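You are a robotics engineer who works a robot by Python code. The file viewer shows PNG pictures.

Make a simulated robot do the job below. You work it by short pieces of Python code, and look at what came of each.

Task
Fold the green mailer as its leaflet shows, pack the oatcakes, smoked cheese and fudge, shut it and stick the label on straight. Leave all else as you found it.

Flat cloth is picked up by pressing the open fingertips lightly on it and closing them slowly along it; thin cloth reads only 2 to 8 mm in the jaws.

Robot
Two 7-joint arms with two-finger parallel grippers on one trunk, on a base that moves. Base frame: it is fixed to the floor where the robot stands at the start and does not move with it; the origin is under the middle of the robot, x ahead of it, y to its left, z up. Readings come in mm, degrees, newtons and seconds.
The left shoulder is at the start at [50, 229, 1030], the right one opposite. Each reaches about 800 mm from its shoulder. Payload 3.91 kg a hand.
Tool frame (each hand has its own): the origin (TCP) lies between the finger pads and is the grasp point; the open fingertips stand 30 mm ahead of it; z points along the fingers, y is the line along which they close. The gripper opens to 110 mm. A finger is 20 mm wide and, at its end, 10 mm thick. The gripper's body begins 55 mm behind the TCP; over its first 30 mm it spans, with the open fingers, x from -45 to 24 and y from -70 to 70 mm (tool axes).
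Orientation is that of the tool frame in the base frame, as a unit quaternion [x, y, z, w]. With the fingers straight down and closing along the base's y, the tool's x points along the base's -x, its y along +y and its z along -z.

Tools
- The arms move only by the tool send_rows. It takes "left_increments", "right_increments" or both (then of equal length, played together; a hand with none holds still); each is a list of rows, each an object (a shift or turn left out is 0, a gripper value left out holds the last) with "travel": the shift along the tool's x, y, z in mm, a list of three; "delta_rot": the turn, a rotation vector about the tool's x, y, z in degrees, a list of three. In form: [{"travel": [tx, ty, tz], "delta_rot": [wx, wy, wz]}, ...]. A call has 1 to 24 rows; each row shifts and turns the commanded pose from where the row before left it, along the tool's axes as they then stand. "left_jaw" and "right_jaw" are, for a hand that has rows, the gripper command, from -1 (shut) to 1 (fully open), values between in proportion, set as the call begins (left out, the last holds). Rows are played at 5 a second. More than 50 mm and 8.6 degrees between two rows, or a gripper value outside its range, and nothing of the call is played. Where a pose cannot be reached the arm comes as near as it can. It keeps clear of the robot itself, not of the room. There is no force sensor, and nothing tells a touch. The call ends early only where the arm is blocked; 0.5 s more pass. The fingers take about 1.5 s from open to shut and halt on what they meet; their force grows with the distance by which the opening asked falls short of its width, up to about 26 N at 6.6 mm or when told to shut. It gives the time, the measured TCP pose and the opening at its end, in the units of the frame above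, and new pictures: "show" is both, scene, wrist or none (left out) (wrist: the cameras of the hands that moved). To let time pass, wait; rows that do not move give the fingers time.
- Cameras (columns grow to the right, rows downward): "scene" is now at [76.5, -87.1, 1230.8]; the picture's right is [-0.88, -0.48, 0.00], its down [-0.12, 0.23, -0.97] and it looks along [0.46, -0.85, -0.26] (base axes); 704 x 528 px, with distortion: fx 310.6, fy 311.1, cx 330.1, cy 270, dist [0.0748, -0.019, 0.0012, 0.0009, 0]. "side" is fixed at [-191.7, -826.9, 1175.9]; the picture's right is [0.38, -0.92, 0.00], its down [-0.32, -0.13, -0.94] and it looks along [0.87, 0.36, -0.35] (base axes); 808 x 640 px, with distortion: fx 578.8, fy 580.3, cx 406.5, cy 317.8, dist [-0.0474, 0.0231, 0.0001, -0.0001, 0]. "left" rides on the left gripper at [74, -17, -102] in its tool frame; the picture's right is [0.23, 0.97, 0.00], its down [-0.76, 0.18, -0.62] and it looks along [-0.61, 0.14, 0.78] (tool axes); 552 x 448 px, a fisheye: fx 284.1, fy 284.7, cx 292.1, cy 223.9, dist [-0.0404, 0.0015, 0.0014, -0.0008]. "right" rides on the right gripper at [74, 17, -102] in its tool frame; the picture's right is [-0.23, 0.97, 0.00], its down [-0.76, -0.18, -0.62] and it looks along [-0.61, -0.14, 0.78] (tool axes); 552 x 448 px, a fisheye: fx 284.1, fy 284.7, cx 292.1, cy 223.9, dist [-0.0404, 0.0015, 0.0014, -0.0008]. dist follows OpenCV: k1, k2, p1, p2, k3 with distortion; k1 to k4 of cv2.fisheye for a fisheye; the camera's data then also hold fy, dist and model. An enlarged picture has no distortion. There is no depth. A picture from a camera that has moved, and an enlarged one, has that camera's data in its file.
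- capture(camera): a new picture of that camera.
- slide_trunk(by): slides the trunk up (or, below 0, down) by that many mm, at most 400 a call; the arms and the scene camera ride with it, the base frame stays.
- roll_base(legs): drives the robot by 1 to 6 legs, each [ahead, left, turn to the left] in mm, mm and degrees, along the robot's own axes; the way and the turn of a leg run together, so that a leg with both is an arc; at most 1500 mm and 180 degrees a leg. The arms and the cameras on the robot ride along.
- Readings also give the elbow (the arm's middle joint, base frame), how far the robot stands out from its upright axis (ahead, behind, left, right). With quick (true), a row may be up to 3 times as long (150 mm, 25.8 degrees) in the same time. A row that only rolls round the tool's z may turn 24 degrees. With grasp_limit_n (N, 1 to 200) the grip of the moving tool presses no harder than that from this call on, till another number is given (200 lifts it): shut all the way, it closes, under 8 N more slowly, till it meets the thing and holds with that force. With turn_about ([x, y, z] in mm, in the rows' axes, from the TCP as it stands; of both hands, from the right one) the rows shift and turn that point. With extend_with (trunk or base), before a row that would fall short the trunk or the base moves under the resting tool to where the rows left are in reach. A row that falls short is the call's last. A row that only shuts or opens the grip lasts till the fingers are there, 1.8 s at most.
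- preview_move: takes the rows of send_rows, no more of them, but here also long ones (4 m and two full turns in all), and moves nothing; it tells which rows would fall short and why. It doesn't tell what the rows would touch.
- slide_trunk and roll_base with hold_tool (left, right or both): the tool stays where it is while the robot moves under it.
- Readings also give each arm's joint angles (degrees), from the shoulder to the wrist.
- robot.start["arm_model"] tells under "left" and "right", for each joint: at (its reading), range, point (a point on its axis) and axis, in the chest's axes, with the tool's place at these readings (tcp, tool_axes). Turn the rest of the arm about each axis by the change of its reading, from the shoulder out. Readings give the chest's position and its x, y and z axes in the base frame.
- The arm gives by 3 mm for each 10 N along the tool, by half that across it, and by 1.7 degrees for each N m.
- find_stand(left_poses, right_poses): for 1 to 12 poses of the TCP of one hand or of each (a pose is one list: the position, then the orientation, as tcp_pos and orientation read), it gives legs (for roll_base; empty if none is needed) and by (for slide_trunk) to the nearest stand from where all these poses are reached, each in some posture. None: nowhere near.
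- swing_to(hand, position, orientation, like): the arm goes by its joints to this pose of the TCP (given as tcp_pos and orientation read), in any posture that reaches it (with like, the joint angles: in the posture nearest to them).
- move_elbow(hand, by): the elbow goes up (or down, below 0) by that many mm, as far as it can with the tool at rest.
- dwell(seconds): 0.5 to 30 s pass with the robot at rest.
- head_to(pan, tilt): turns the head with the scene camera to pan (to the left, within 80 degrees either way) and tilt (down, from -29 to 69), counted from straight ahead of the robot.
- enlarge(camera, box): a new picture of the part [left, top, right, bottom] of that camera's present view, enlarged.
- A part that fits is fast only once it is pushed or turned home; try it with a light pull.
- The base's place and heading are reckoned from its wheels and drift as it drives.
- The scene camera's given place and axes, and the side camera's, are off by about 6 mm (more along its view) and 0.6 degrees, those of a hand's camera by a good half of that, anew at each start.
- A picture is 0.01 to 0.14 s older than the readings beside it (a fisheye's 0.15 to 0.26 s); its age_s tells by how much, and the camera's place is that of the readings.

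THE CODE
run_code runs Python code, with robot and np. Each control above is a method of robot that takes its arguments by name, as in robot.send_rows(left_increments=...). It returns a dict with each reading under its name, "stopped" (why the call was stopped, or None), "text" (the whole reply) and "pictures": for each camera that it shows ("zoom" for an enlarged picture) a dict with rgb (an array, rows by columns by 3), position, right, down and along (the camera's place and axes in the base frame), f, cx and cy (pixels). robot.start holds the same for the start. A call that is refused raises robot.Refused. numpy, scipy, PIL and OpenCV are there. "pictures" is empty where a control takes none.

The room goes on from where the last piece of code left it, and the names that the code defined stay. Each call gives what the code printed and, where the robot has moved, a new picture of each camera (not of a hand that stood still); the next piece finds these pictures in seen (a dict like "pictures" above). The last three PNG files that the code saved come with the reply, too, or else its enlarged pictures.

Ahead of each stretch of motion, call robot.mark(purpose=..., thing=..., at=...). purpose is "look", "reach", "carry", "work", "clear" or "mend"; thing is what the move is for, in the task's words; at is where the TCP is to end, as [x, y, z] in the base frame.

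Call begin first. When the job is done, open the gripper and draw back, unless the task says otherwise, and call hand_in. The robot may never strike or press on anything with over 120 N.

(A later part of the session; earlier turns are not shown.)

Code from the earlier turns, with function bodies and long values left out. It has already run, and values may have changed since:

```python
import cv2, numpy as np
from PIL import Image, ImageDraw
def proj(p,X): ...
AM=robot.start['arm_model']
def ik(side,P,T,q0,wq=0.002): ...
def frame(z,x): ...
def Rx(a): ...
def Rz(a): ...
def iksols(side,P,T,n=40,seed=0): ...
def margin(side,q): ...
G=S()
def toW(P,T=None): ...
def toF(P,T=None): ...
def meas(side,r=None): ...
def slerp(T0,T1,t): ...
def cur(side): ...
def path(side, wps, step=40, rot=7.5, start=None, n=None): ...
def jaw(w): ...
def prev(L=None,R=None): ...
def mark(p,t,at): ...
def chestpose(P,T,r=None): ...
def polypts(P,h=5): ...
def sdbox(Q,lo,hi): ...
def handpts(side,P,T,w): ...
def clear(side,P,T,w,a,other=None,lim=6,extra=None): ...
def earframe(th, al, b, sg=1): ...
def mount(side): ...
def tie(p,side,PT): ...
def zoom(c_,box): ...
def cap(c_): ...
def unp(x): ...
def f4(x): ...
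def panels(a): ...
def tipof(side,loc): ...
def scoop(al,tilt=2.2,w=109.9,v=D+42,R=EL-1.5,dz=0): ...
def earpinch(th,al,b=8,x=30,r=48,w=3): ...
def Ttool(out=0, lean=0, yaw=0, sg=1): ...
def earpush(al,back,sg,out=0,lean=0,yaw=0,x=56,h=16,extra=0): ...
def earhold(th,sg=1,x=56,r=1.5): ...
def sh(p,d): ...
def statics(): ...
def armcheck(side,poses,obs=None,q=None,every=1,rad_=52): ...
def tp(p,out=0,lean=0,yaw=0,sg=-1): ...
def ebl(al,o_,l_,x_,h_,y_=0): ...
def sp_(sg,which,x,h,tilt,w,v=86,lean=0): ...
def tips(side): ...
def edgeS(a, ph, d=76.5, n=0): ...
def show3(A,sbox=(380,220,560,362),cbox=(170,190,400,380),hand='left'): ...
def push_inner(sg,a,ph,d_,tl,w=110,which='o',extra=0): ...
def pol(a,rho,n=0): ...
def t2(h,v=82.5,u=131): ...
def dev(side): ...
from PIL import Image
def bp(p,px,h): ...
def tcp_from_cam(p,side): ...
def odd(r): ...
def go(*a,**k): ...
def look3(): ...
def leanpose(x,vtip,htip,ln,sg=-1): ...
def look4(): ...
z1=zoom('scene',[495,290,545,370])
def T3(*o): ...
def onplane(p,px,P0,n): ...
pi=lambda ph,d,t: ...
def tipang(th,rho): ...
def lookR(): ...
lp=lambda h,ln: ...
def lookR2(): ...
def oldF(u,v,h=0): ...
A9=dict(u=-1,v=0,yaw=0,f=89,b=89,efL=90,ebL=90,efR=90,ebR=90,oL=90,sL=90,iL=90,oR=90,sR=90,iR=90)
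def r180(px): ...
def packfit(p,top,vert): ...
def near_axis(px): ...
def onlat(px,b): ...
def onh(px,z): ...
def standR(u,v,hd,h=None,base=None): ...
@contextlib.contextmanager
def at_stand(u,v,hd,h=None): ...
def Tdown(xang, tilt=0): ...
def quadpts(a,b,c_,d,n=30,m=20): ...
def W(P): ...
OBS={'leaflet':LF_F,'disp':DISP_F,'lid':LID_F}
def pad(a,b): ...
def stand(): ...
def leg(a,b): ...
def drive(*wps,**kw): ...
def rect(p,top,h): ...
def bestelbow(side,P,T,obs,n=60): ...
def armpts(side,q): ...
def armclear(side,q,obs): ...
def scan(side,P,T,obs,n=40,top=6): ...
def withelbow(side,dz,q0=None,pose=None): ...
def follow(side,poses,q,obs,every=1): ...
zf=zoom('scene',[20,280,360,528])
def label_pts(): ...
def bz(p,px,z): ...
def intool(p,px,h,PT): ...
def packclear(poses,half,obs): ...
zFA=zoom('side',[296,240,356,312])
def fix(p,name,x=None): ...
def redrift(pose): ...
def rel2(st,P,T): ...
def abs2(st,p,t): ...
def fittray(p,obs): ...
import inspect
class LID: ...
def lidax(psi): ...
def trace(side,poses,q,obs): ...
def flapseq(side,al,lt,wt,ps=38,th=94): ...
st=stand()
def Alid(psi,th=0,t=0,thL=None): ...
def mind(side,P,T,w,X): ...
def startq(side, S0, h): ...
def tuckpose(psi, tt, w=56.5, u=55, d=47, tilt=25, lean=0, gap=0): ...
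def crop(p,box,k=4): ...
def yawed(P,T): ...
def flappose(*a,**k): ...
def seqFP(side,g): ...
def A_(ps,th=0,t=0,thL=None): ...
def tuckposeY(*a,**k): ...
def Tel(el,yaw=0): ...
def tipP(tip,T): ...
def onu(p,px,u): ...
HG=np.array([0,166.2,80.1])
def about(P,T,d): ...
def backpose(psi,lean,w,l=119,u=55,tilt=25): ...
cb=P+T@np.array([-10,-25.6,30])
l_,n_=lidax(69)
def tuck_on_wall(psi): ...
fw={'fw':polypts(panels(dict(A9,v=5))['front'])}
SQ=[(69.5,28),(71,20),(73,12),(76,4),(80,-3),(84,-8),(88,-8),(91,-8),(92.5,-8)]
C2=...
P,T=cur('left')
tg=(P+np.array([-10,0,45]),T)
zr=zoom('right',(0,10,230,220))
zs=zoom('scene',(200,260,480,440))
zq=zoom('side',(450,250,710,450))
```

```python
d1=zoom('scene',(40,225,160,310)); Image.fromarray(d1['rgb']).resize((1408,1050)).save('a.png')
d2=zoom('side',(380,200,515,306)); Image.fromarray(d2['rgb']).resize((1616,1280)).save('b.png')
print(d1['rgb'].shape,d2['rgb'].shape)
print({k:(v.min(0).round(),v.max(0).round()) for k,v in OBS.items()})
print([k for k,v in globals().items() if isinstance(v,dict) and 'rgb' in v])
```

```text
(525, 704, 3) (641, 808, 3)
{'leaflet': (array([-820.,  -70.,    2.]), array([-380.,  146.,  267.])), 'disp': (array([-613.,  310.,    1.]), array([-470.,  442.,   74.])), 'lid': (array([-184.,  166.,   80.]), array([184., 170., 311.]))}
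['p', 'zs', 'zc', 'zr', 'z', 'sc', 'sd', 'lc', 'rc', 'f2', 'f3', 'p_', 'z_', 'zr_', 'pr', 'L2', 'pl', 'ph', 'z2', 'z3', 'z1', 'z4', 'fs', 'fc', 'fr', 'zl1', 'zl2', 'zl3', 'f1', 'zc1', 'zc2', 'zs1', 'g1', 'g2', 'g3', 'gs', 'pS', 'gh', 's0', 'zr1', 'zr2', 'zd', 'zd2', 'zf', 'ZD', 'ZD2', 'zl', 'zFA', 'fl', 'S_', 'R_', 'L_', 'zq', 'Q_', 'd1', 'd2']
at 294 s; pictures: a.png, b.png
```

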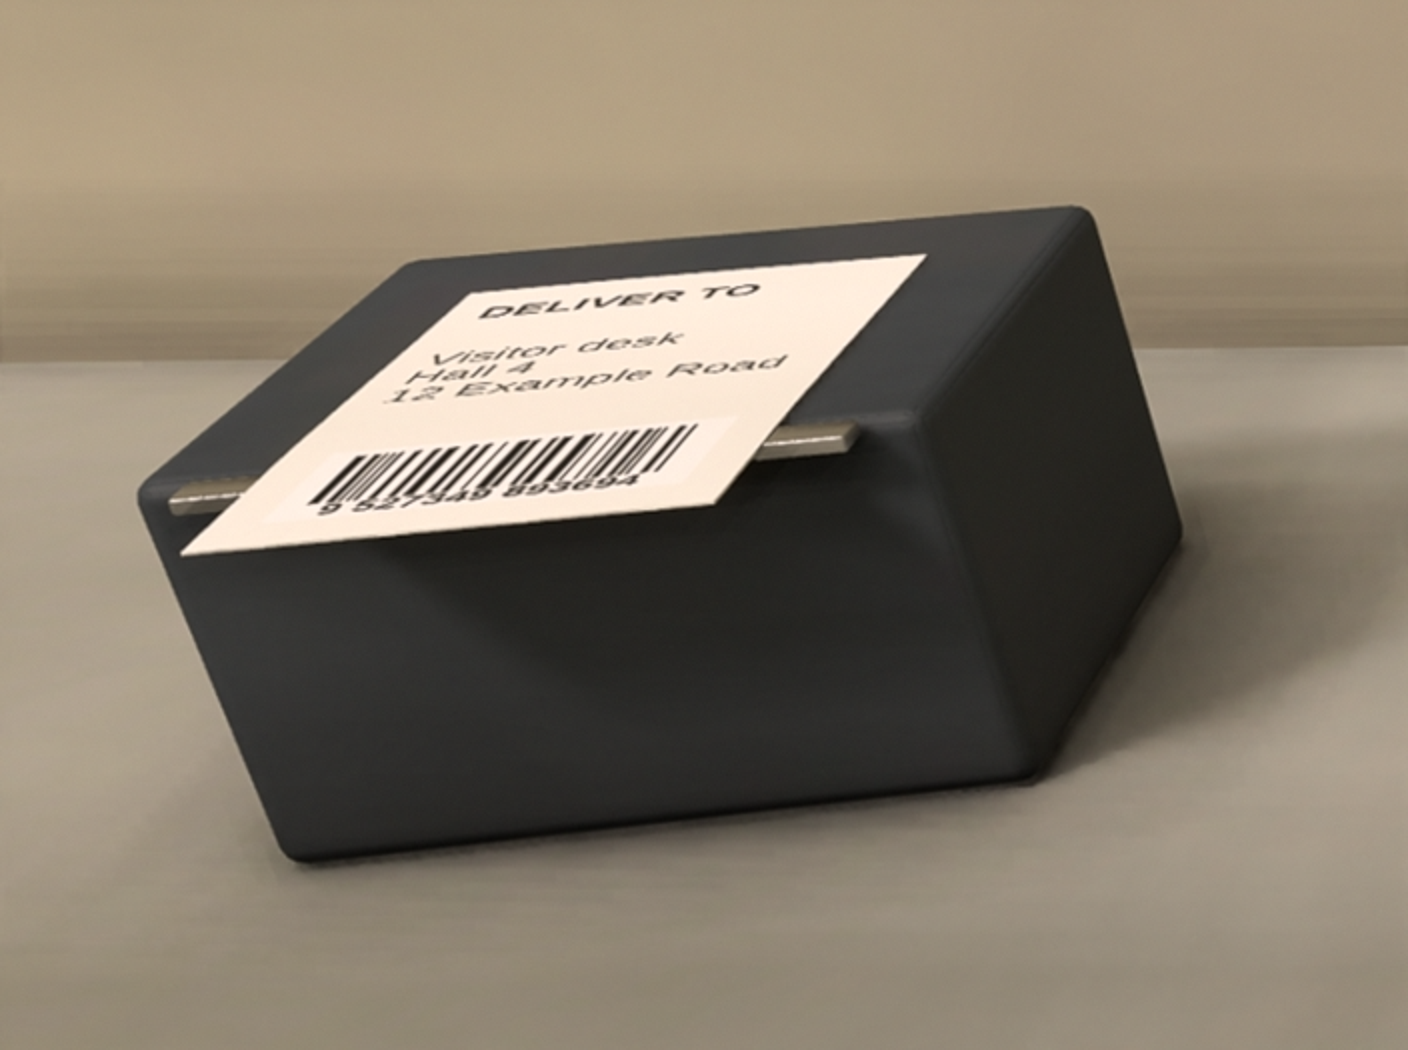

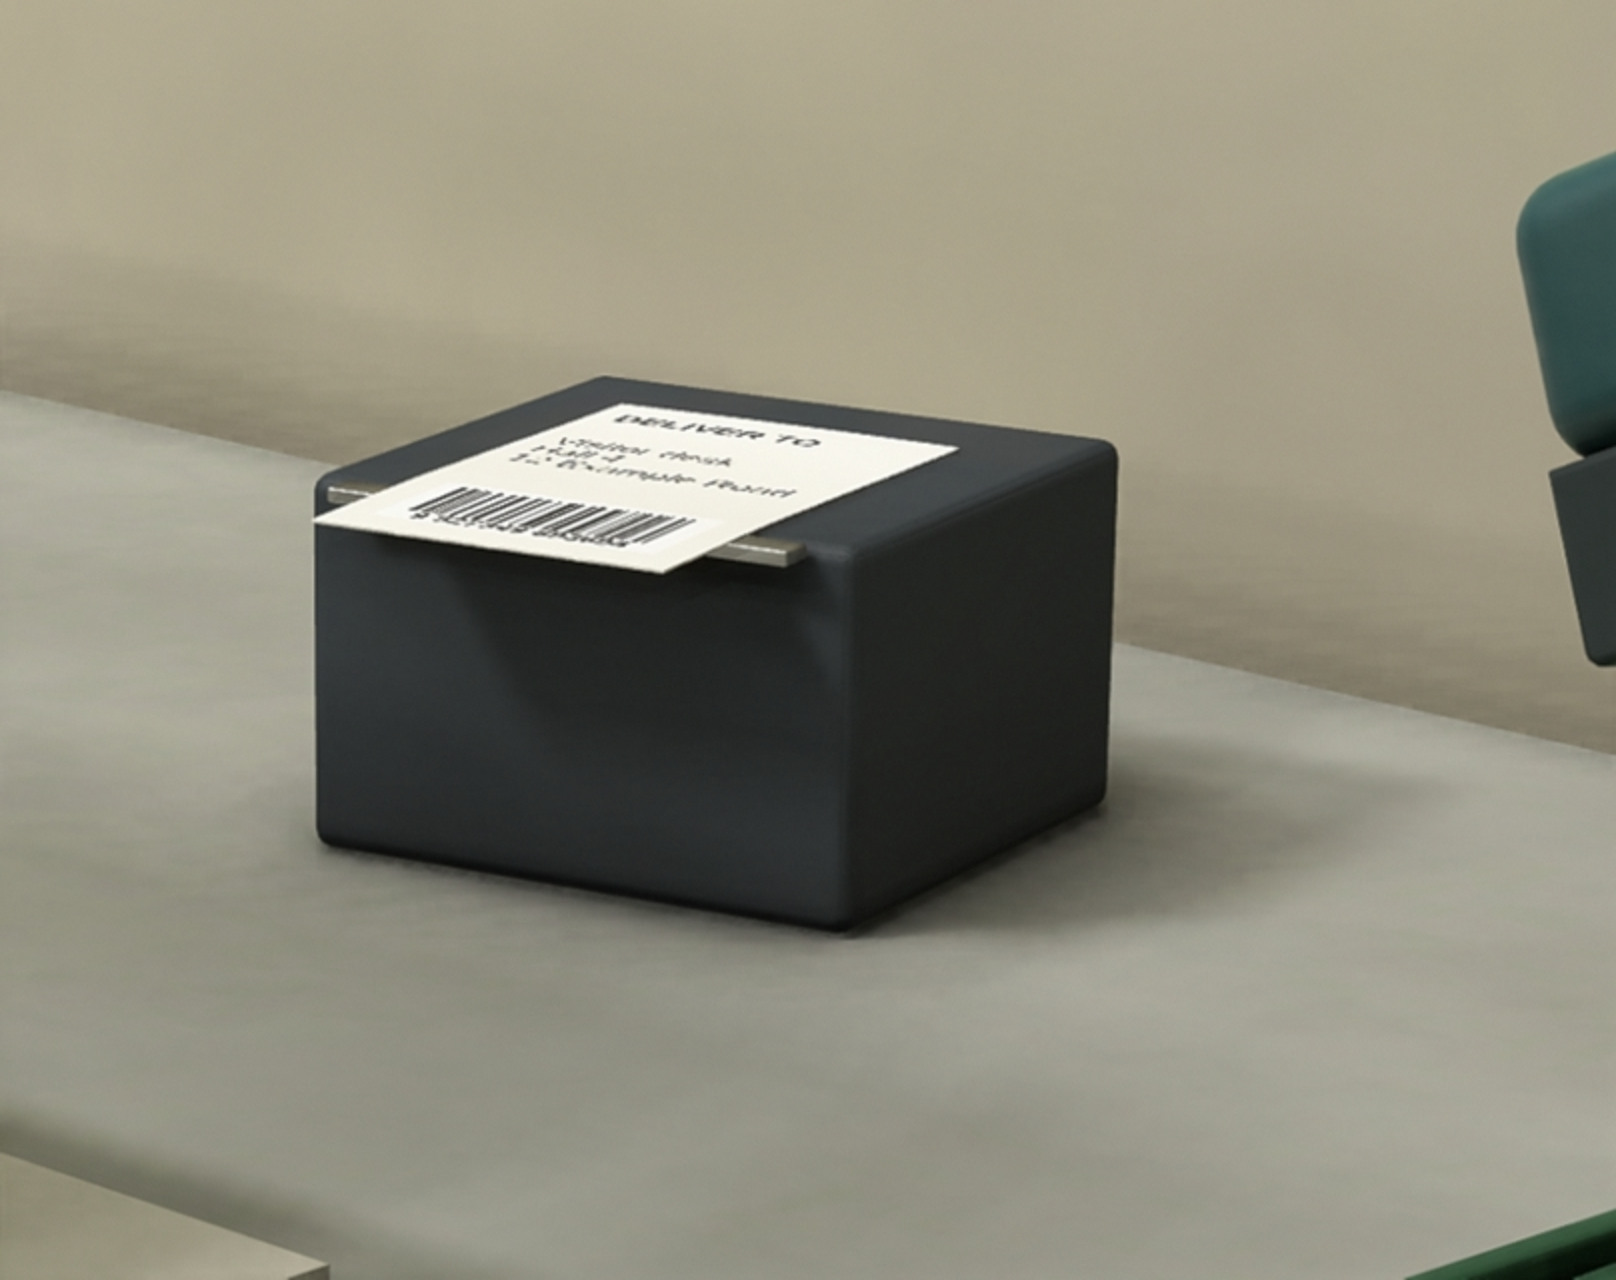

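```python
D1,D2=fix(d1,'scene'),fix(d2,'side')
pp={'lFL':((180,553),(312,520)),'lFR':((715,504),(665,573)),'lBR':((926,254),(960,448)),'lBL':((470,294),(620,404)),'barFR':((845,437),(787,553)),'barFL':((170,500),(328,490)),'barBR':((857,424),(807,543)),'dTR':((922,415),(850,548)),'dBotFR':((1035,782),(845,933)),'dBotFL':((292,863),(320,846)),'dBR':((1092,205),(1118,441))}
LB={}
for k,(a,b_) in pp.items():
    X,e=T3((D1,a[0]/2,a[1]/2),(D2,b_[0]/2,b_[1]/2)); LB[k]=X; print(k,X,e,bp(D1,(a[0]/2,a[1]/2),74 if 'Bot' not in k else 0.8))
for a,b_ in (('lFL','lFR'),('lFR','lBR'),('lBL','lBR'),('lFL','lBL')):
    d=LB[b_]-LB[a]; print(a,b_,np.linalg.norm(d).round(1),np.degrees(np.arctan2(d[1],d[0])).round(1))
Image.fromarray(zFA['rgb']).save('a.png'); Image.fromarray(zf['rgb']).save('b.png'); Image.fromarray(z1['rgb']).save('c.png')
```

```text
lFL [-567.2  293.2   70.2] [1.5, 1.5] [-558.7  283.1   74. ]
lFR [-491.9  314.2   70.4] [1.2, 1.2] [-484.6  304.2   74. ]
lBR [-528.7  428.6   70.2] [1.3, 1.3] [-520.1  416.    74. ]
lBL [-602.9  406.    70. ] [1.5, 1.5] [-592.9  393.2   74. ]
barFR [-486.7  340.4   70.9] [1.1, 1.1] [-480.5  331.5   74. ]
barFL [-586.4  314.1   69.6] [1.2, 1.2] [-576.4  302.7   74. ]
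barBR [-488.1  346.4   71.2] [1.6, 1.6] [-481.9  337.    74. ]
dTR [-476.   346.1   72.8] [1.1, 1.1] [-473.1  341.1   74. ]
dBotFR [-477.5  348.    -1.8] [1.6, 1.6] [-473.4  340.9    0.8]
dBotFL [-596.3  319.5   -4.7] [1.7, 1.7] [-586.7  308.     0.8]
dBR [-512.1  456.    70.2] [1.3, 1.3] [-503.7  443.    74. ]
lFL lFR 78.2 15.6
lFR lBR 120.2 107.8
lBL lBR 77.6 16.9
lFL lBL 118.3 107.6
at 294 s; pictures: a.png, b.png, c.png
```

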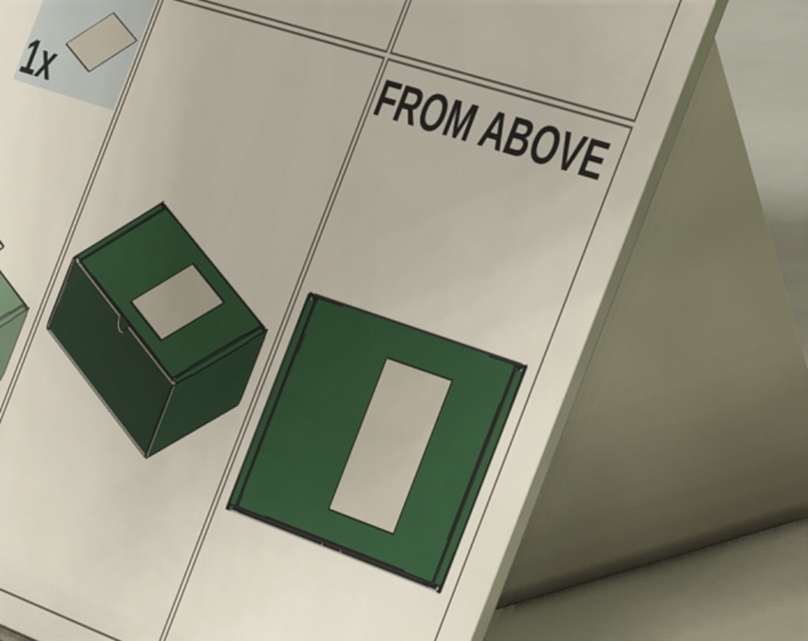

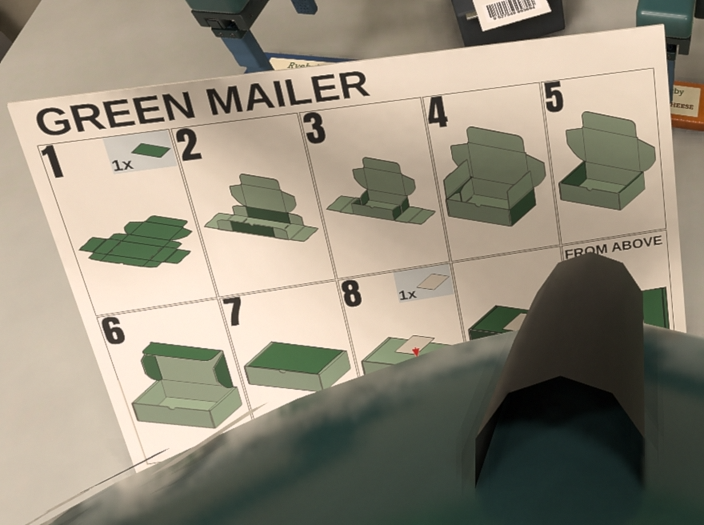

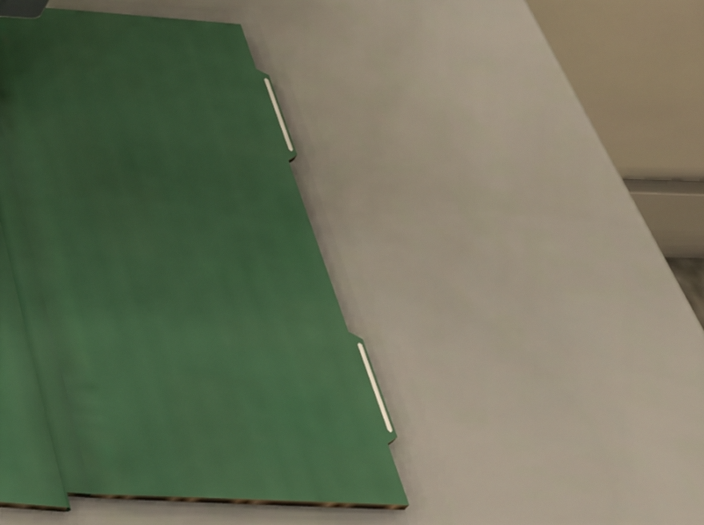

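```python
p=cap('scene'); q=fix(p,'scene')
z=zoom('scene',(0,170,230,470)); im=Image.fromarray(z['rgb']); dd=ImageDraw.Draw(im); Z=fix(z,'scene')
for x,y in proj(Z,toW(OBS['leaflet'])): dd.point((x,y),fill=(255,0,0))
im.resize((1408,1050)).save('a.png')
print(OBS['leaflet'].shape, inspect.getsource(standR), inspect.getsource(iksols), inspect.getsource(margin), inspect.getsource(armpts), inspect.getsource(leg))
```

```text
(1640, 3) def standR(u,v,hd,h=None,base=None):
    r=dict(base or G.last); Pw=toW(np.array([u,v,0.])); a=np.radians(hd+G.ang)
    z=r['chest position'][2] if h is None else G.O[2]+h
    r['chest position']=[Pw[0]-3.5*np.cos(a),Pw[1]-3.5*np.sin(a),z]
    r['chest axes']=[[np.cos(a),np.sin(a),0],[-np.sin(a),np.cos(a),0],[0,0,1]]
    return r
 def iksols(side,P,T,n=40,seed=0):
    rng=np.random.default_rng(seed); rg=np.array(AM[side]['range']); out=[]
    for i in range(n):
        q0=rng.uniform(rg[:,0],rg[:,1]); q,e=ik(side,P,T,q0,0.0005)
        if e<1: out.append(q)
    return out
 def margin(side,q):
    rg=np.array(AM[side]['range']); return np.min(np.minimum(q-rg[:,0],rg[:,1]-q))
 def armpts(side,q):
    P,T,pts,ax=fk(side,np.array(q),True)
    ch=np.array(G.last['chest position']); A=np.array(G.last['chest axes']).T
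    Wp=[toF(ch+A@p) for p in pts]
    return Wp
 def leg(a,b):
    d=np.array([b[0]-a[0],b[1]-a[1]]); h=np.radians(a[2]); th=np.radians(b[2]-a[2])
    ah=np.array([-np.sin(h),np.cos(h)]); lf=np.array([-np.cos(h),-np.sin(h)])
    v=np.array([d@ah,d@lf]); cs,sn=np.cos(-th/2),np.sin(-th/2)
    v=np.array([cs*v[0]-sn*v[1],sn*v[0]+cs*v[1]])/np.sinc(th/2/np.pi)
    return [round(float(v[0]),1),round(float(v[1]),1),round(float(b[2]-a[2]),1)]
at 294 s; pictures: a.png
```

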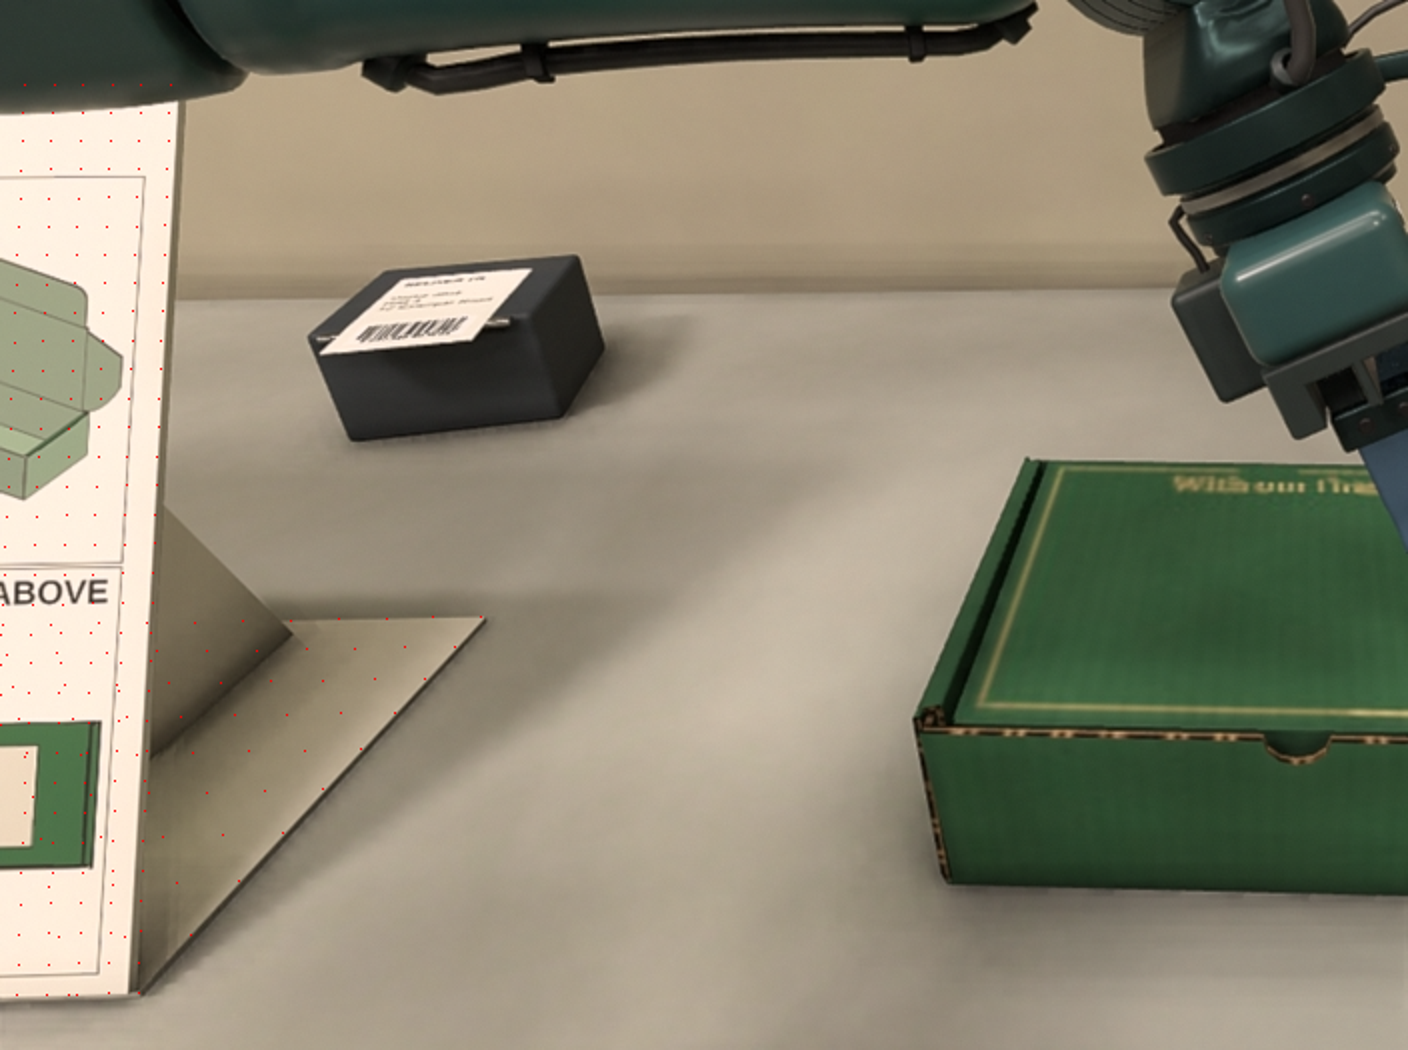

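```python
wb=bp(Z,(295/2,633/2),3); wf=bp(Z,(152/2,755/2),3); print(wb,wf, bp(Z,(486/2,618/2),3), bp(Z,(142/2,993/2),1), onu(Z,(165/2,505/2),wb[0]+3))
Lf=OBS['leaflet']; 
def boardv(u,h): return -44+(u+380)*0.061+h*0.548
board=np.array([[u-h*0.033,boardv(u,h)+t,h] for u in np.linspace(-378,-806,30) for h in np.linspace(2,267,24) for t in (0,5)])
plate=np.array([[u-(v+44)*0.07,v+(u+380)*0.061,3] for u in np.linspace(-378,-806,15) for v in np.linspace(-44,148,12)])
wedge=np.array([[wb[0],boardv(wb[0],h)+(wb[1]-(wb[1]-60)*h/200-boardv(wb[0],h))*t,h] for h in np.linspace(3,200,14) for t in np.linspace(0,1,8)])
wedge=np.vstack([wedge+np.array([-du,-0.06*du,0]) for du in (0,30,60,100,150)])
BOX=np.array([[u,v,h] for u in np.linspace(-127,127,18) for v in np.linspace(-1,170,13) for h in (1,30,58,83)])
OB={'leaf':np.vstack([board,plate,wedge]),'box':BOX,'table':np.array([[u,v,0] for u in range(-620,380,20) for v in range(-110,420,20)],float)}
LA=106.4; lx=np.array([np.cos(np.radians(LA-90)),np.sin(np.radians(LA-90)),0]); ly=np.array([-lx[1],lx[0],0])
LF0=np.array([-525.,298.,73.])   # middle of the label's front edge
def gripT(side,delta):
    # tool pose in label axes (x right, y along, z up), origin middle of front edge
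    a=np.radians(90+delta); z=np.array([np.cos(a),np.sin(a),0]); x=np.array([np.sin(a),-np.cos(a),0]); return frame(z,x)
def lab2F(O,Rm,tip,Tg): T=Rm@Tg; return O+Rm@np.array(tip,float)-30*T[:,2],T
RL=Rz(LA-90)
def placeR(tau): return Rx(-tau)
def placeO(tau,uc=20.1,vfar=144.5,hl=81.5): return np.array([uc,vfar,hl])-placeR(tau)@np.array([0,115,0])
def best(side,P,T,n=30,top=4,head=True):
    res=[]
    hd=toF(np.array(G.last['chest position']))+np.array([0,40,210])
    for q in iksols(side,*chestpose(P,T),n=n):
        c_,el=armclear(side,q,dict(OB,head=hd[None])); c_['head']-=110; res.append((min(min(c_.values()),3*margin(side,q)),q.round(),el,c_,round(margin(side,q))))
    res.sort(key=lambda x:-x[0]); 
    for r_ in res[:top]: print('   ',*r_[1:])
for h in (173,280):
  with at_stand(*st,h):
    for de in (20,30):
        Tg=gripT('left',de); tip=(15,15,0)
        print(h,de,'pick'); best('left',*lab2F(LF0,RL,tip,Tg))
        print(h,de,'place'); best('left',*lab2F(placeO(9),placeR(9),tip,Tg))
```

```text
[-472.9  130.5    3. ] [-469.8   54.9    3. ] [-390.1  144.1    3. ] [-379.7  -43.5    1. ] [-469.9  103.    93. ]
173 20 pick
    [ 60. -13.  55.  67. -18. -13.  56.] [-191.  -86.   30.] {'leaf': 16, 'box': 37, 'table': -39, 'head': 142} 10
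    [  79.   48.  -91.   67.  -11.  -55. -167.] [-458. -146.  132.] {'leaf': -42, 'box': 202, 'table': 19, 'head': 142} 5
    [ 56.  41. -46.  67. -25. -50. 171.] [-434. -156.   47.] {'leaf': -42, 'box': 202, 'table': -6, 'head': 142} 1
    [ 56.  41. -46.  67. -25. -50. 171.] [-434. -156.   47.] {'leaf': -42, 'box': 202, 'table': -6, 'head': 142} 1
173 20 place
    [  31.  -20.  -64.  105.  -65. -105.  134.] [-115. -200.  -66.] {'leaf': 244, 'box': 109, 'table': 15, 'head': 142} 3
    [  30.  -21.  -63.  105.  -66. -103.  133.] [-112. -205.  -68.] {'leaf': 249, 'box': 109, 'table': 20, 'head': 142} 2
    [ 30. -21. -63. 106. 114. 103. -47.] [-111. -206.  -68.] {'leaf': 250, 'box': 109, 'table': 20, 'head': 142} 2
    [ 119.  -19. -114.  105. -125.  114.   44.] [-127.  -98.  304.] {'leaf': 253, 'box': 109, 'table': 84, 'head': 94} 1
173 30 pick
    [ 103.   -8.  141.   61.   67.  -34. -105.] [-215.  -53.  225.] {'leaf': 25, 'box': 105, 'table': 18, 'head': 138} 6
    [ 80. -19.  91.  61. -69.   9.  76.] [-163.  -61.  118.] {'leaf': 25, 'box': 8, 'table': 18, 'head': 142} 4
    [  74.  -18.   80.   61.  152.   -4. -136.] [-165.  -66.   94.] {'leaf': 25, 'box': 6, 'table': 18, 'head': 142} 5
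    [  77.  -19.   86.   61.  124.   -6. -113.] [-163.  -63.  107.] {'leaf': 25, 'box': 6, 'table': 18, 'head': 142} 4
173 30 place
280 20 pick
    [  50.   -7.   50.   55. -158.   -1. -151.] [-221. -112.   91.] {'leaf': 16, 'box': 76, 'table': 19, 'head': 142} 6
    [  50.   -7.   49.   55. -146.   -1. -163.] [-222. -113.   90.] {'leaf': 16, 'box': 77, 'table': 19, 'head': 142} 9
    [ 51.  -7.  52.  55. -25.   1.  74.] [-218. -110.   94.] {'leaf': 16, 'box': 73, 'table': 19, 'head': 142} 16
    [ 70. -13.  96.  55.  72. -22. -63.] [-193.  -69.  175.] {'leaf': 16, 'box': 62, 'table': 19, 'head': 142} 10
280 20 place
    [ 20. -13. -67.  99. -68. -96. 149.] [-149. -245.    4.] {'leaf': 235, 'box': 109, 'table': 52, 'head': 142} 10
    [  29.  -10.  -73.   99.  -60. -105.  153.] [-165. -206.   18.] {'leaf': 198, 'box': 109, 'table': 28, 'head': 142} 10
    [ 14. -16. -63.  99. 106.  90. -33.] [-134. -274.   -2.] {'leaf': 265, 'box': 109, 'table': 68, 'head': 142} 7
    [ 12. -17. -61.  99. -76. -87. 146.] [-127. -287.   -3.] {'leaf': 279, 'box': 109, 'table': 72, 'head': 142} 6
280 30 pick
    [  86.   -5.  138.   47.   76.  -38. -106.] [-231.  -50.  243.] {'leaf': 25, 'box': 122, 'table': 18, 'head': 142} 9
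    [ 64. -12.  78.  47. -29.  16.  53.] [-198.  -80.  148.] {'leaf': 25, 'box': 54, 'table': 18, 'head': 142} 11
    [  73.  -12.  101.   47.  113.  -23. -109.] [-198.  -65.  185.] {'leaf': 25, 'box': 70, 'table': 18, 'head': 142} 11
    [  56.   -9.   56.   47. -158.  -16. -159.] [-212.  -96.  116.] {'leaf': 25, 'box': 61, 'table': 18, 'head': 142} 6
280 30 place
    [  30.  -17.  -72.   89.  -65. -111.  155.] [-133. -205.   30.] {'leaf': 225, 'box': 94, 'table': 29, 'head': 142} 4
    [  30.  -17.  -72.   89.  -64. -111.  155.] [-133. -203.   31.] {'leaf': 223, 'box': 94, 'table': 28, 'head': 142} 4
    [  31.  -16.  -73.   89.  -63. -112.  155.] [-135. -199.   33.] {'leaf': 220, 'box': 94, 'table': 25, 'head': 142} 3
    [ 17. -22. -62.  89. -79. -98. 150.] [-107. -261.   14.] {'leaf': 278, 'box': 94, 'table': 60, 'head': 142} 1
at 294 s; pictures: none, as the robot has not moved
```

```python
OBc={'leaf':OB['leaf'][::2],'box':BOX[::2],'table':OB['table'][::3]}
def score(side,P,T,n=10,seeds=()):
    res=[]; rg=np.array(AM[side]['range']); rng=np.random.default_rng(1); cp=chestpose(P,T)
    for q0 in list(seeds)+[rng.uniform(rg[:,0],rg[:,1]) for _ in range(n)]:
        q,e=ik(side,*cp,np.array(q0,float),0.0005)
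        if e>1: continue
        c_,el=armclear(side,q,OBc); res.append((min(c_['leaf'],c_['box'],c_['table']+12,2*margin(side,q)),q.round(),el,c_,round(margin(side,q))))
    return max(res,key=lambda x:x[0]) if res else None
Tg=gripT('right',28); tip=(14,15,0)
PK=lab2F(LF0,RL,tip,Tg); PL=lab2F(placeO(9),placeR(9),tip,Tg); print(PK[0],PL[0])
sd_=[(60,30,-60,60,90,30,-50),(60,30,-60,60,-90,-30,130),(40,70,-50,120,90,40,-20),(80,40,-90,60,150,40,-100),(20,60,-30,130,60,50,0)]
for (u,v,hd,h) in [(-300,-325,3,173),(-300,-325,3,260),(-300,-325,3,350),(-260,-325,15,173),(-260,-325,15,260),(-220,-320,25,173),(-220,-320,25,260),(-340,-330,10,260),(-380,-330,3,260),(-300,-330,25,260)]:
    with at_stand(u,v,hd,h):
        print((u,v,hd,h)); print('   pick ',score('right',*PK,n=6,seeds=sd_)); print('   place',score('right',*PL,n=6,seeds=sd_))
```

```text
[-494.81  294.91   73.  ] [ 48.18  19.57 101.29]
(-300, -325, 3, 173)
   pick  (np.float64(20.564462192677183), array([  88.,    2., -107.,   70.,  154.,   30., -146.]), array([-97.,  43., 156.]), {'leaf': 26, 'box': 28, 'table': 24}, 10)
   place (np.float64(8.385203652396285), array([  54.,  130.,  -83.,  140., -123.,  -26.,  121.]), array([ 185., -400.,  281.]), {'leaf': 353, 'box': 106, 'table': 78}, 4)
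(-300, -325, 3, 260)
   pick  (26, array([  73.,    0., -100.,   61.,  134.,   28., -141.]), array([-108.,   27.,  165.]), {'leaf': 26, 'box': 36, 'table': 24}, 23)
   place (np.float64(20.655604452493094), array([  24.,  117.,  -79.,  134., -104.,  -47.,   91.]), array([ 213., -298.,  376.]), {'leaf': 384, 'box': 106, 'table': 78}, 10)
(-300, -325, 3, 350)
   pick  (26, array([  48.,   -9.,  -64.,   42.,   62.,   13., -111.]), array([-150.,  -39.,  153.]), {'leaf': 26, 'box': 35, 'table': 24}, 14)
   place (np.float64(43.43978596834904), array([ -24.,  105.,  -48.,  122.,   83.,   62., -100.]), array([ 226., -211.,  407.]), {'leaf': 418, 'box': 106, 'table': 78}, 22)
(-260, -325, 15, 173)
   pick  (np.float64(8.09556771980499), array([  88.,   13., -105.,   77.,  160.,   38., -154.]), array([-81.,  88., 154.]), {'leaf': 26, 'box': 25, 'table': 24}, 4)
   place None
(-260, -325, 15, 260)
   pick  (26, array([  74.,   11., -101.,   69.,  143.,   37., -148.]), array([-91.,  74., 171.]), {'leaf': 26, 'box': 36, 'table': 24}, 21)
   place (np.float64(6.223997557608357), array([ -61.,   14.,   55.,  141.,  119.,  -35., -153.]), array([ 102., -444.,  107.]), {'leaf': 374, 'box': 106, 'table': 78}, 3)
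(-220, -320, 25, 173)
   pick  (np.float64(2.000000000000057), array([  85.,   21., -102.,   83.,  163.,   45., -160.]), array([-72., 126., 145.]), {'leaf': 26, 'box': 16, 'table': 24}, 1)
   place None
(-220, -320, 25, 260)
   pick  (26, array([  75.,   18., -102.,   75.,  148.,   44., -151.]), array([-84., 114., 178.]), {'leaf': 26, 'box': 40, 'table': 24}, 16)
   place None
(-340, -330, 10, 260)
   pick  (26, array([  73.,   18., -100.,   76.,  137.,   33., -144.]), array([-99.,  52., 171.]), {'leaf': 26, 'box': 38, 'table': 24}, 27)
   place (np.float64(33.918700773438104), array([  56.,  128., -107.,  127., -127.,  -42.,  112.]), array([ 156., -346.,  352.]), {'leaf': 337, 'box': 106, 'table': 78}, 17)
(-380, -330, 3, 260)
   pick  (23, array([  69.,   15.,  -94.,   73.,  129.,   24., -144.]), array([-109.,   16.,  151.]), {'leaf': 26, 'box': 23, 'table': 24}, 28)
   place (np.float64(49.7575086515578), array([  45.,  118.,  -93.,  119., -127.,  -45.,  117.]), array([ 133., -349.,  350.]), {'leaf': 336, 'box': 106, 'table': 78}, 25)
(-300, -330, 25, 260)
   pick  (26, array([  78.,   32., -107.,   87.,  144.,   45., -146.]), array([-91., 112., 195.]), {'leaf': 26, 'box': 53, 'table': 24}, 20)
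   place (np.float64(24.542086157016286), array([ -32.,   -5.,   86.,  132.,  110.,  -76., -143.]), array([ -49., -343.,   -4.]), {'leaf': 311, 'box': 106, 'table': 76}, 12)
at 294 s; pictures: none, as the robot has not moved
```

```python
def Tpin(az,tilt):
    return Tdown(az,-tilt)
def pinpose(u,v,h,az=30,tilt=45):
    T=Tpin(az,tilt); return np.array([u,v,h])-T@np.array([-10,0,30.]),T
qR0=np.array(G.last['right_joint angles']); qL0=np.array(G.last['left_joint angles'])
def rides(side,stnd):
    cp=chestpose(*cur(side))
    r_=standR(*stnd); A=np.array(r_['chest axes']); return toF(A.T@cp[0]+np.array(r_['chest position']),A.T@cp[1])
for stnd in [(-310,-327,3,300),(-330,-328,3,280),(-330,-328,-3,280)]:
    r0,l0=rides('right',stnd),rides('left',stnd)
    with at_stand(*stnd):
        print(stnd,r0[0].round(),l0[0].round(),armclear('left',qL0,OBc), clear('left',*l0,63,None,lim=80,extra={'leaf':OB['leaf']}))
        pre=(PK[0]-70*PK[1][:,2]+np.array([0,0,15]),PK[1])
        S=path('right',[((-250,130,170),slerp(r0[1],PK[1],.7)),pre,PK],start=r0,step=45,rot=8)
        q=follow('right',S,qR0,OBc,2)
        print(' carry')
        S=path('right',[(PK[0]+np.array([15,-15,40]),PK[1]),((-330,215,170),PK[1]),((-100,70,170),slerp(PK[1],PL[1],.7)),(PL[0]+np.array([0,0,40]),PL[1]),PL],start=PK,step=45,rot=8)
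        q=follow('right',S,q,OBc,3)
        print(' pin')
        S=path('left',[pinpose(-60,110,190),pinpose(20,136,84)],start=l0)
        q=follow('left',S,qL0,OBc,4)
```

```text
-81.  62.  43.] [ 203. -156.  339.] {'leaf': 340, 'box': 260, 'table': 272}
4 [-157.  120.  229.] err 0.0 [106.  72. -96. 128. -89.  45.  58.] [ 200. -145.  328.] {'leaf': 305, 'box': 235, 'table': 260}
6 [-204.  125.  200.] err 0.0 [  94.   68.  -96.  130. -112.   30.   85.] [ 190. -121.  308.] {'leaf': 269, 'box': 181, 'table': 238}
8 [-250.  130.  170.] err 0.0 [  68.   61.  -80.  130. -149.   27.  118.] [168. -97. 239.] {'leaf': 226, 'box': 119, 'table': 170}
10 [-315.  168.  143.] err 0.0 [  50.   42.  -67.  118. -163.   29.  123.] [102. -68. 152.] {'leaf': 155, 'box': 45, 'table': 83}
12 [-381.  207.  115.] err 0.0 [  33.   19.  -49.  102. -163.   26.  104.] [ -6. -91.  57.] {'leaf': 93, 'box': -25, 'table': -9}
14 [-446.  245.   88.] err 0.0 [  29.   -1.  -41.   81. -163.   13.   92.] [-109. -106.   37.] {'leaf': 59, 'box': 3, 'table': -32}
16 [-495.  295.   73.] err 0.0 [  41.   -9.  -45.   55. -160.    2.   93.] [-157.  -61.   81.] {'leaf': 26, 'box': 1, 'table': 11}
 carry
0 [-487.  287.   93.] err 0.0 [  39.   -8.  -43.   63. -162.    7.   93.] [-148.  -67.   73.] {'leaf': 44, 'box': 1, 'table': 5}
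3 [-405.  247.  142.] err 0.0 [  32.    6.  -40.   92. -159.   22.   95.] [-72. -91.  45.] {'leaf': 76, 'box': -34, 'table': -21}
6 [-297.  194.  170.] err 0.0 [  23.   23.  -32.  116. -153.   30.   99.] [  23. -136.   40.] {'leaf': 161, 'box': 5, 'table': -22}
9 [-199.  132.  170.] err 0.0 [   4.   38.  -17.  133. -150.   31.  104.] [ 101. -221.   55.] {'leaf': 252, 'box': 60, 'table': 39}
12 [-100.   70.  170.] err 1.4 [ -35.   61.   14.  143. -163.   14.  134.] [ 194. -320.  170.] {'leaf': 352, 'box': 100, 'table': 133}
15 [ 11.  32. 148.] err 0.0 [-47.  35.  42. 136. -74.  31.  43.] [ 114. -428.  121.] {'leaf': 393, 'box': 119, 'table': 119}
17 [ 48.  20. 101.] err 0.0 [-44.  27.  42. 127. -67.  41.  28.] [  77. -439.   96.] {'leaf': 393, 'box': 106, 'table': 78}
 pin
0 [-240.   90.  275.] err 0.0 [ 121.   12. -103.   88.  -45.   61.  -19.] [-603.  -30.  453.] {'leaf': 128, 'box': 379, 'table': 291}
4 [-106.  100.  230.] err 0.0 [ 119.   -6. -108.   86.  -74.   34.   25.] [-504.  -21.  445.] {'leaf': 118, 'box': 273, 'table': 291}
8 [-12. 122. 139.] err 0.0 [  90.  -22.  -96.   63. -109.   44.   32.] [-422.   -6.  299.] {'leaf': 37, 'box': 160, 'table': 219}
9 [  8. 129. 112.] err 14.0 [  80.  -22.  -90.   61. -120.   45.   29.] [-421.  -10.  251.] {'leaf': 18, 'box': 128, 'table': 182}
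(-330, -328, 3, 280) [-61. 106. 283.] [-294.   86.  266.] ({'leaf': 116, 'box': 398, 'table': 274}, array([-638.,  -35.,  433.])) F-/leaf:70 rail/leaf:59 body/leaf:67 conn/leaf:38
0 [-82. 109. 271.] err 0.0 [119.  74. -91. 119. -78.  79.  29.] [ 183. -162.  330.] {'leaf': 349, 'box': 251, 'table': 261}
2 [-124.  114.  245.] err 0.0 [113.  75. -93. 123. -79.  64.  41.] [ 184. -160.  319.] {'leaf': 323, 'box': 242, 'table': 253}
4 [-166.  119.  220.] err 0.0 [107.  74. -96. 127. -85.  46.  55.] [ 183. -154.  309.] {'leaf': 295, 'box': 222, 'table': 242}
6 [-208.  125.  195.] err 0.0 [  99.   71.  -97.  130. -104.   30.   78.] [ 177. -137.  295.] {'leaf': 264, 'box': 177, 'table': 226}
8 [-250.  130.  170.] err 0.0 [  74.   65.  -83.  131. -141.   24.  114.] [ 161. -112.  242.] {'leaf': 226, 'box': 119, 'table': 172}
10 [-315.  168.  143.] err 0.0 [  57.   48.  -71.  120. -161.   27.  127.] [103. -68. 165.] {'leaf': 155, 'box': 54, 'table': 96}
12 [-381.  207.  115.] err 0.0 [  38.   25.  -52.  105. -163.   27.  111.] [  3. -79.  59.] {'leaf': 93, 'box': -30, 'table': -4}
14 [-446.  245.   88.] err 0.0 [  30.    3.  -41.   86. -163.   17.   96.] [-107. -100.   20.] {'leaf': 59, 'box': 3, 'table': -46}
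16 [-495.  295.   73.] err 0.0 [  41.   -5.  -45.   63. -161.    6.   96.] [-156.  -59.   58.] {'leaf': 26, 'box': -5, 'table': -11}
 carry
0 [-487.  287.   93.] err 0.0 [  40.   -4.  -43.   69. -162.   11.   96.] [-148.  -63.   52.] {'leaf': 44, 'box': -5, 'table': -16}
3 [-405.  247.  142.] err 0.0 [  34.   10.  -40.   96. -158.   24.   98.] [-70. -83.  34.] {'leaf': 76, 'box': -42, 'table': -26}
6 [-297.  194.  170.] err 0.0 [  25.   29.  -32.  118. -151.   31.  103.] [  28. -128.   37.] {'leaf': 161, 'box': 1, 'table': -28}
9 [-199.  132.  170.] err 0.0 [   6.   45.  -15.  135. -147.   30.  109.] [ 110. -216.   61.] {'leaf': 252, 'box': 61, 'table': 42}
12 [-100.   70.  170.] err 1.1 [ -44.   65.   28.  143. -154.   11.  132.] [ 184. -328.  179.] {'leaf': 352, 'box': 100, 'table': 134}
15 [ 11.  32. 148.] err 0.0 [-51.  40.  49. 135. -66.  30.  41.] [ 114. -429.  126.] {'leaf': 373, 'box': 119, 'table': 119}
17 [ 48.  20. 101.] err 0.0 [-48.  32.  47. 126. -61.  39.  27.] [  81. -440.   97.] {'leaf': 373, 'box': 106, 'table': 78}
 pin
0 [-257.   89.  258.] err 0.0 [ 121.   12. -103.   88.  -45.   61.  -19.] [-620.  -31.  435.] {'leaf': 108, 'box': 373, 'table': 274}
4 [-109.  100.  226.] err 0.0 [ 120.   -9. -105.   81.  -72.   37.   23.] [-510.  -24.  425.] {'leaf': 109, 'box': 270, 'table': 274}
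8 [-12. 122. 139.] err 12.4 [  88.  -22.  -90.   63. -113.   47.   30.] [-441.   -7.  270.] {'leaf': 21, 'box': 156, 'table': 200}
9 [  8. 129. 112.] err 27.8 [  82.  -22.  -90.   62. -118.   43.   29.] [-441.   -9.  243.] {'leaf': 8, 'box': 124, 'table': 174}
(-330, -328, -3, 280) [-17.  76. 283.] [-251.   80.  266.] ({'leaf': 121, 'box': 375, 'table': 262}, array([-606.,   -4.,  433.])) conn/leaf:77
0 [-43.  82. 271.] err 0.0 [119.  73. -91. 119. -78.  79.  30.] [ 196. -212.  332.] {'leaf': 383, 'box': 283, 'table': 275}
2 [-95.  94. 245.] err 0.0 [113.  71. -93. 122. -79.  63.  42.] [ 194. -200.  325.] {'leaf': 349, 'box': 263, 'table': 267}
4 [-147.  106.  220.] err 0.0 [106.  69. -95. 125. -85.  46.  57.] [ 189. -182.  315.] {'leaf': 312, 'box': 232, 'table': 254}
6 [-198.  118.  195.] err 0.0 [  97.   64.  -96.  127. -104.   31.   80.] [ 178. -153.  297.] {'leaf': 271, 'box': 179, 'table': 231}
8 [-250.  130.  170.] err 0.0 [  75.   56.  -82.  126. -137.   27.  111.] [ 155. -121.  231.] {'leaf': 223, 'box': 122, 'table': 162}
10 [-315.  168.  143.] err 0.0 [  59.   39.  -72.  115. -155.   28.  121.] [ 93. -84. 156.] {'leaf': 153, 'box': 51, 'table': 88}
12 [-381.  207.  115.] err 0.0 [  44.   20.  -60.  100. -163.   24.  114.] [  3. -84.  75.] {'leaf': 91, 'box': -20, 'table': 9}
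14 [-446.  245.   88.] err 0.0 [  36.    0.  -49.   79. -163.   13.  100.] [-104. -100.   37.] {'leaf': 59, 'box': -4, 'table': -32}
16 [-495.  295.   73.] err 0.0 [  47.  -10.  -53.   53. -160.    2.  101.] [-158.  -62.   82.] {'leaf': 26, 'box': 2, 'table': 13}
 carry
0 [-487.  287.   93.] err 0.0 [  45.   -8.  -52.   61. -161.    7.  101.] [-147.  -65.   75.] {'leaf': 44, 'box': -1, 'table': 7}
3 [-405.  247.  142.] err 0.0 [  40.    8.  -49.   89. -158.   21.  103.] [-62. -84.  53.] {'leaf': 76, 'box': -37, 'table': -11}
6 [-297.  194.  170.] err 0.0 [  34.   27.  -43.  113. -152.   28.  107.] [  38. -129.   55.] {'leaf': 161, 'box': 9, 'table': -12}
9 [-199.  132.  170.] err 0.0 [  19.   45.  -30.  130. -150.   28.  114.] [ 118. -214.   73.] {'leaf': 252, 'box': 63, 'table': 49}
12 [-100.   70.  170.] err 0.0 [ -17.   65.    4.  140. -143.   16.  119.] [ 181. -328.  151.] {'leaf': 351, 'box': 102, 'table': 132}
15 [ 11.  32. 148.] err 0.0 [-41.  47.  38. 133. -73.  29.  48.] [ 129. -426.  116.] {'leaf': 393, 'box': 119, 'table': 119}
17 [ 48.  20. 101.] err 0.0 [-39.  38.  37. 125. -67.  38.  32.] [  93. -440.   85.] {'leaf': 393, 'box': 106, 'table': 78}
 pin
0 [-221.   84.  258.] err 0.0 [ 121.   13. -103.   88.  -45.   61.  -18.] [-593.   -3.  435.] {'leaf': 116, 'box': 355, 'table': 262}
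4 [-102.   99.  226.] err 0.0 [ 123.   -4. -110.   86.  -71.   34.   27.] [-502.  -10.  443.] {'leaf': 115, 'box': 269, 'table': 262}
8 [-12. 122. 139.] err 0.0 [  99.  -19. -103.   65. -102.   41.   39.] [-422.    7.  321.] {'leaf': 37, 'box': 160, 'table': 219}
9 [  8. 129. 112.] err 2.7 [  84.  -22.  -90.   57. -117.   48.   31.] [-407.    2.  253.] {'leaf': 11, 'box': 133, 'table': 183}
at 294 s; pictures: none, as the robot has not moved
```

```python
def family(side,P,T,q0,dzs=(-120,-60,0,60,120)):
    q,e=ik(side,*chestpose(P,T),np.array(q0,float),0.0005)
    if e>1: print('    no ik',e); return None
    for dz in dzs:
        q2=withelbow(side,dz,q,(P,T)); c_,el=armclear(side,q2,OBc); print('    ',q2.round(),el,c_,round(margin(side,q2)))
    return q
for stnd in [(-230,-320,25,380),(-290,-324,22,380),(-260,-322,28,340)]:
    with at_stand(*stnd):
        print('pick',stnd); family('right',*PK,(70,30,-100,70,-50,-45,40))
for stnd in [(-60,-450,5,380),(0,-470,8,380),(-120,-430,0,380)]:
    with at_stand(*stnd):
        print('place',stnd); family('right',*PL,(40,60,-80,110,-80,-50,60)); print('  pin'); family('left',*pinpose(20,136,84,30,35),(100,15,-105,60,-50,60,-20),(0,))
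```

```text
pick (-230, -320, 25, 380)
     [  28.   -8.  -17.   56. -186.   -5.   97.] [-156.  -56.  120.] {'leaf': 26, 'box': 18, 'table': 24} -22
     [ 43.   9. -63.  55. -79. -25.  34.] [-105.   28.  159.] {'leaf': 26, 'box': 26, 'table': 24} 32
     [ 59.  12. -98.  55. -57. -41.  46.] [-113.   75.  219.] {'leaf': 26, 'box': 71, 'table': 24} 35
     [  73.    5. -131.   55.  -37.  -53.   61.] [-154.   91.  279.] {'leaf': 26, 'box': 127, 'table': 24} 16
     [  84.  -18. -182.   56.   -1.  -61.   91.] [-252.   42.  328.] {'leaf': 26, 'box': 178, 'table': 24} -35
pick (-290, -324, 22, 380)
     [  27.    3.  -30.   64. -129.   -5.   55.] [-148.  -48.  111.] {'leaf': 26, 'box': 4, 'table': 24} 26
     [ 45.  18. -72.  64. -74. -28.  38.] [-107.   34.  170.] {'leaf': 26, 'box': 35, 'table': 24} 41
     [  61.   18. -103.   64.  -58.  -42.   49.] [-120.   76.  230.] {'leaf': 26, 'box': 80, 'table': 24} 41
     [  76.   11. -133.   64.  -41.  -55.   63.] [-165.   94.  290.] {'leaf': 26, 'box': 136, 'table': 24} 14
     [  87.  -15. -181.   64.   -8.  -67.   93.] [-280.   52.  342.] {'leaf': 18, 'box': 180, 'table': 24} -34
pick (-260, -322, 28, 340)
     [ 33.  16. -45.  74. -59. -19.   2.] [-99.  15.  94.] {'leaf': 26, 'box': -34, 'table': 21} 39
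     [ 49.  25. -75.  74. -55. -34.  24.] [-85.  75. 154.] {'leaf': 26, 'box': 19, 'table': 24} 48
     [  65.   25. -102.   74.  -47.  -46.   39.] [-101.  109.  214.] {'leaf': 26, 'box': 65, 'table': 24} 45
     [  80.   19. -128.   74.  -36.  -56.   54.] [-141.  124.  274.] {'leaf': 26, 'box': 118, 'table': 24} 19
     [  92.    2. -160.   74.  -18.  -66.   76.] [-223.  102.  334.] {'leaf': 26, 'box': 169, 'table': 24} -13
place (-60, -450, 5, 380)
     [ -6.  33. -26. 118. -16. -18. -43.] [ 327. -380.  115.] {'leaf': 484, 'box': 106, 'table': 78} 26
     [ 12.  50. -51. 118. -46. -31.   3.] [ 385. -309.  175.] {'leaf': 484, 'box': 106, 'table': 78} 26
     [ 39.  57. -85. 118. -51. -44.  23.] [ 401. -244.  235.] {'leaf': 484, 'box': 106, 'table': 78} 26
     [  68.   53. -119.  118.  -50.  -58.   37.] [ 384. -182.  295.] {'leaf': 484, 'box': 106, 'table': 78} 26
     [  88.   40. -146.  118.  -45.  -73.   51.] [ 332. -124.  355.] {'leaf': 484, 'box': 106, 'table': 78} 1
  pin
     [  88.   -1. -112.   58.  -72.   37.  -13.] [-295. -113.  364.] {'leaf': 165, 'box': 157, 'table': 215} 22
place (0, -470, 8, 380)
     [ -5.  19. -24. 115.  -9. -22. -61.] [ 314. -385.   84.] {'leaf': 484, 'box': 106, 'table': 78} 29
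     [ 14.  40. -51. 115. -41. -35.  -7.] [ 398. -296.  144.] {'leaf': 484, 'box': 106, 'table': 78} 29
     [ 37.  48. -80. 115. -45. -48.  13.] [ 416. -228.  204.] {'leaf': 484, 'box': 106, 'table': 78} 29
     [  61.   47. -109.  115.  -44.  -59.   28.] [ 404. -170.  264.] {'leaf': 484, 'box': 106, 'table': 78} 29
     [  80.   38. -133.  115.  -39.  -71.   43.] [ 364. -122.  324.] {'leaf': 484, 'box': 106, 'table': 78} 14
  pin
     [  87.    1. -110.   53.  -64.   39.  -27.] [-262. -147.  358.] {'leaf': 193, 'box': 157, 'table': 215} 24
place (-120, -430, 0, 380)
     [ -8.  40. -24. 118.  -3. -12. -51.] [ 301. -398.  136.] {'leaf': 484, 'box': 106, 'table': 78} 26
     [  9.  55. -48. 118. -52. -22.  12.] [ 356. -341.  196.] {'leaf': 484, 'box': 106, 'table': 78} 26
     [ 39.  62. -85. 118. -60. -37.  32.] [ 374. -280.  256.] {'leaf': 484, 'box': 106, 'table': 78} 26
     [  73.   57. -126.  118.  -59.  -53.   45.] [ 362. -214.  316.] {'leaf': 484, 'box': 106, 'table': 78} 21
     [  93.   41. -155.  118.  -53.  -70.   58.] [ 307. -144.  376.] {'leaf': 484, 'box': 106, 'table': 78} -8
  pin
     [  89.   -1. -112.   62.  -82.   35.    3.] [-323.  -74.  367.] {'leaf': 137, 'box': 157, 'table': 215} 22
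at 294 s; pictures: none, as the robot has not moved
```

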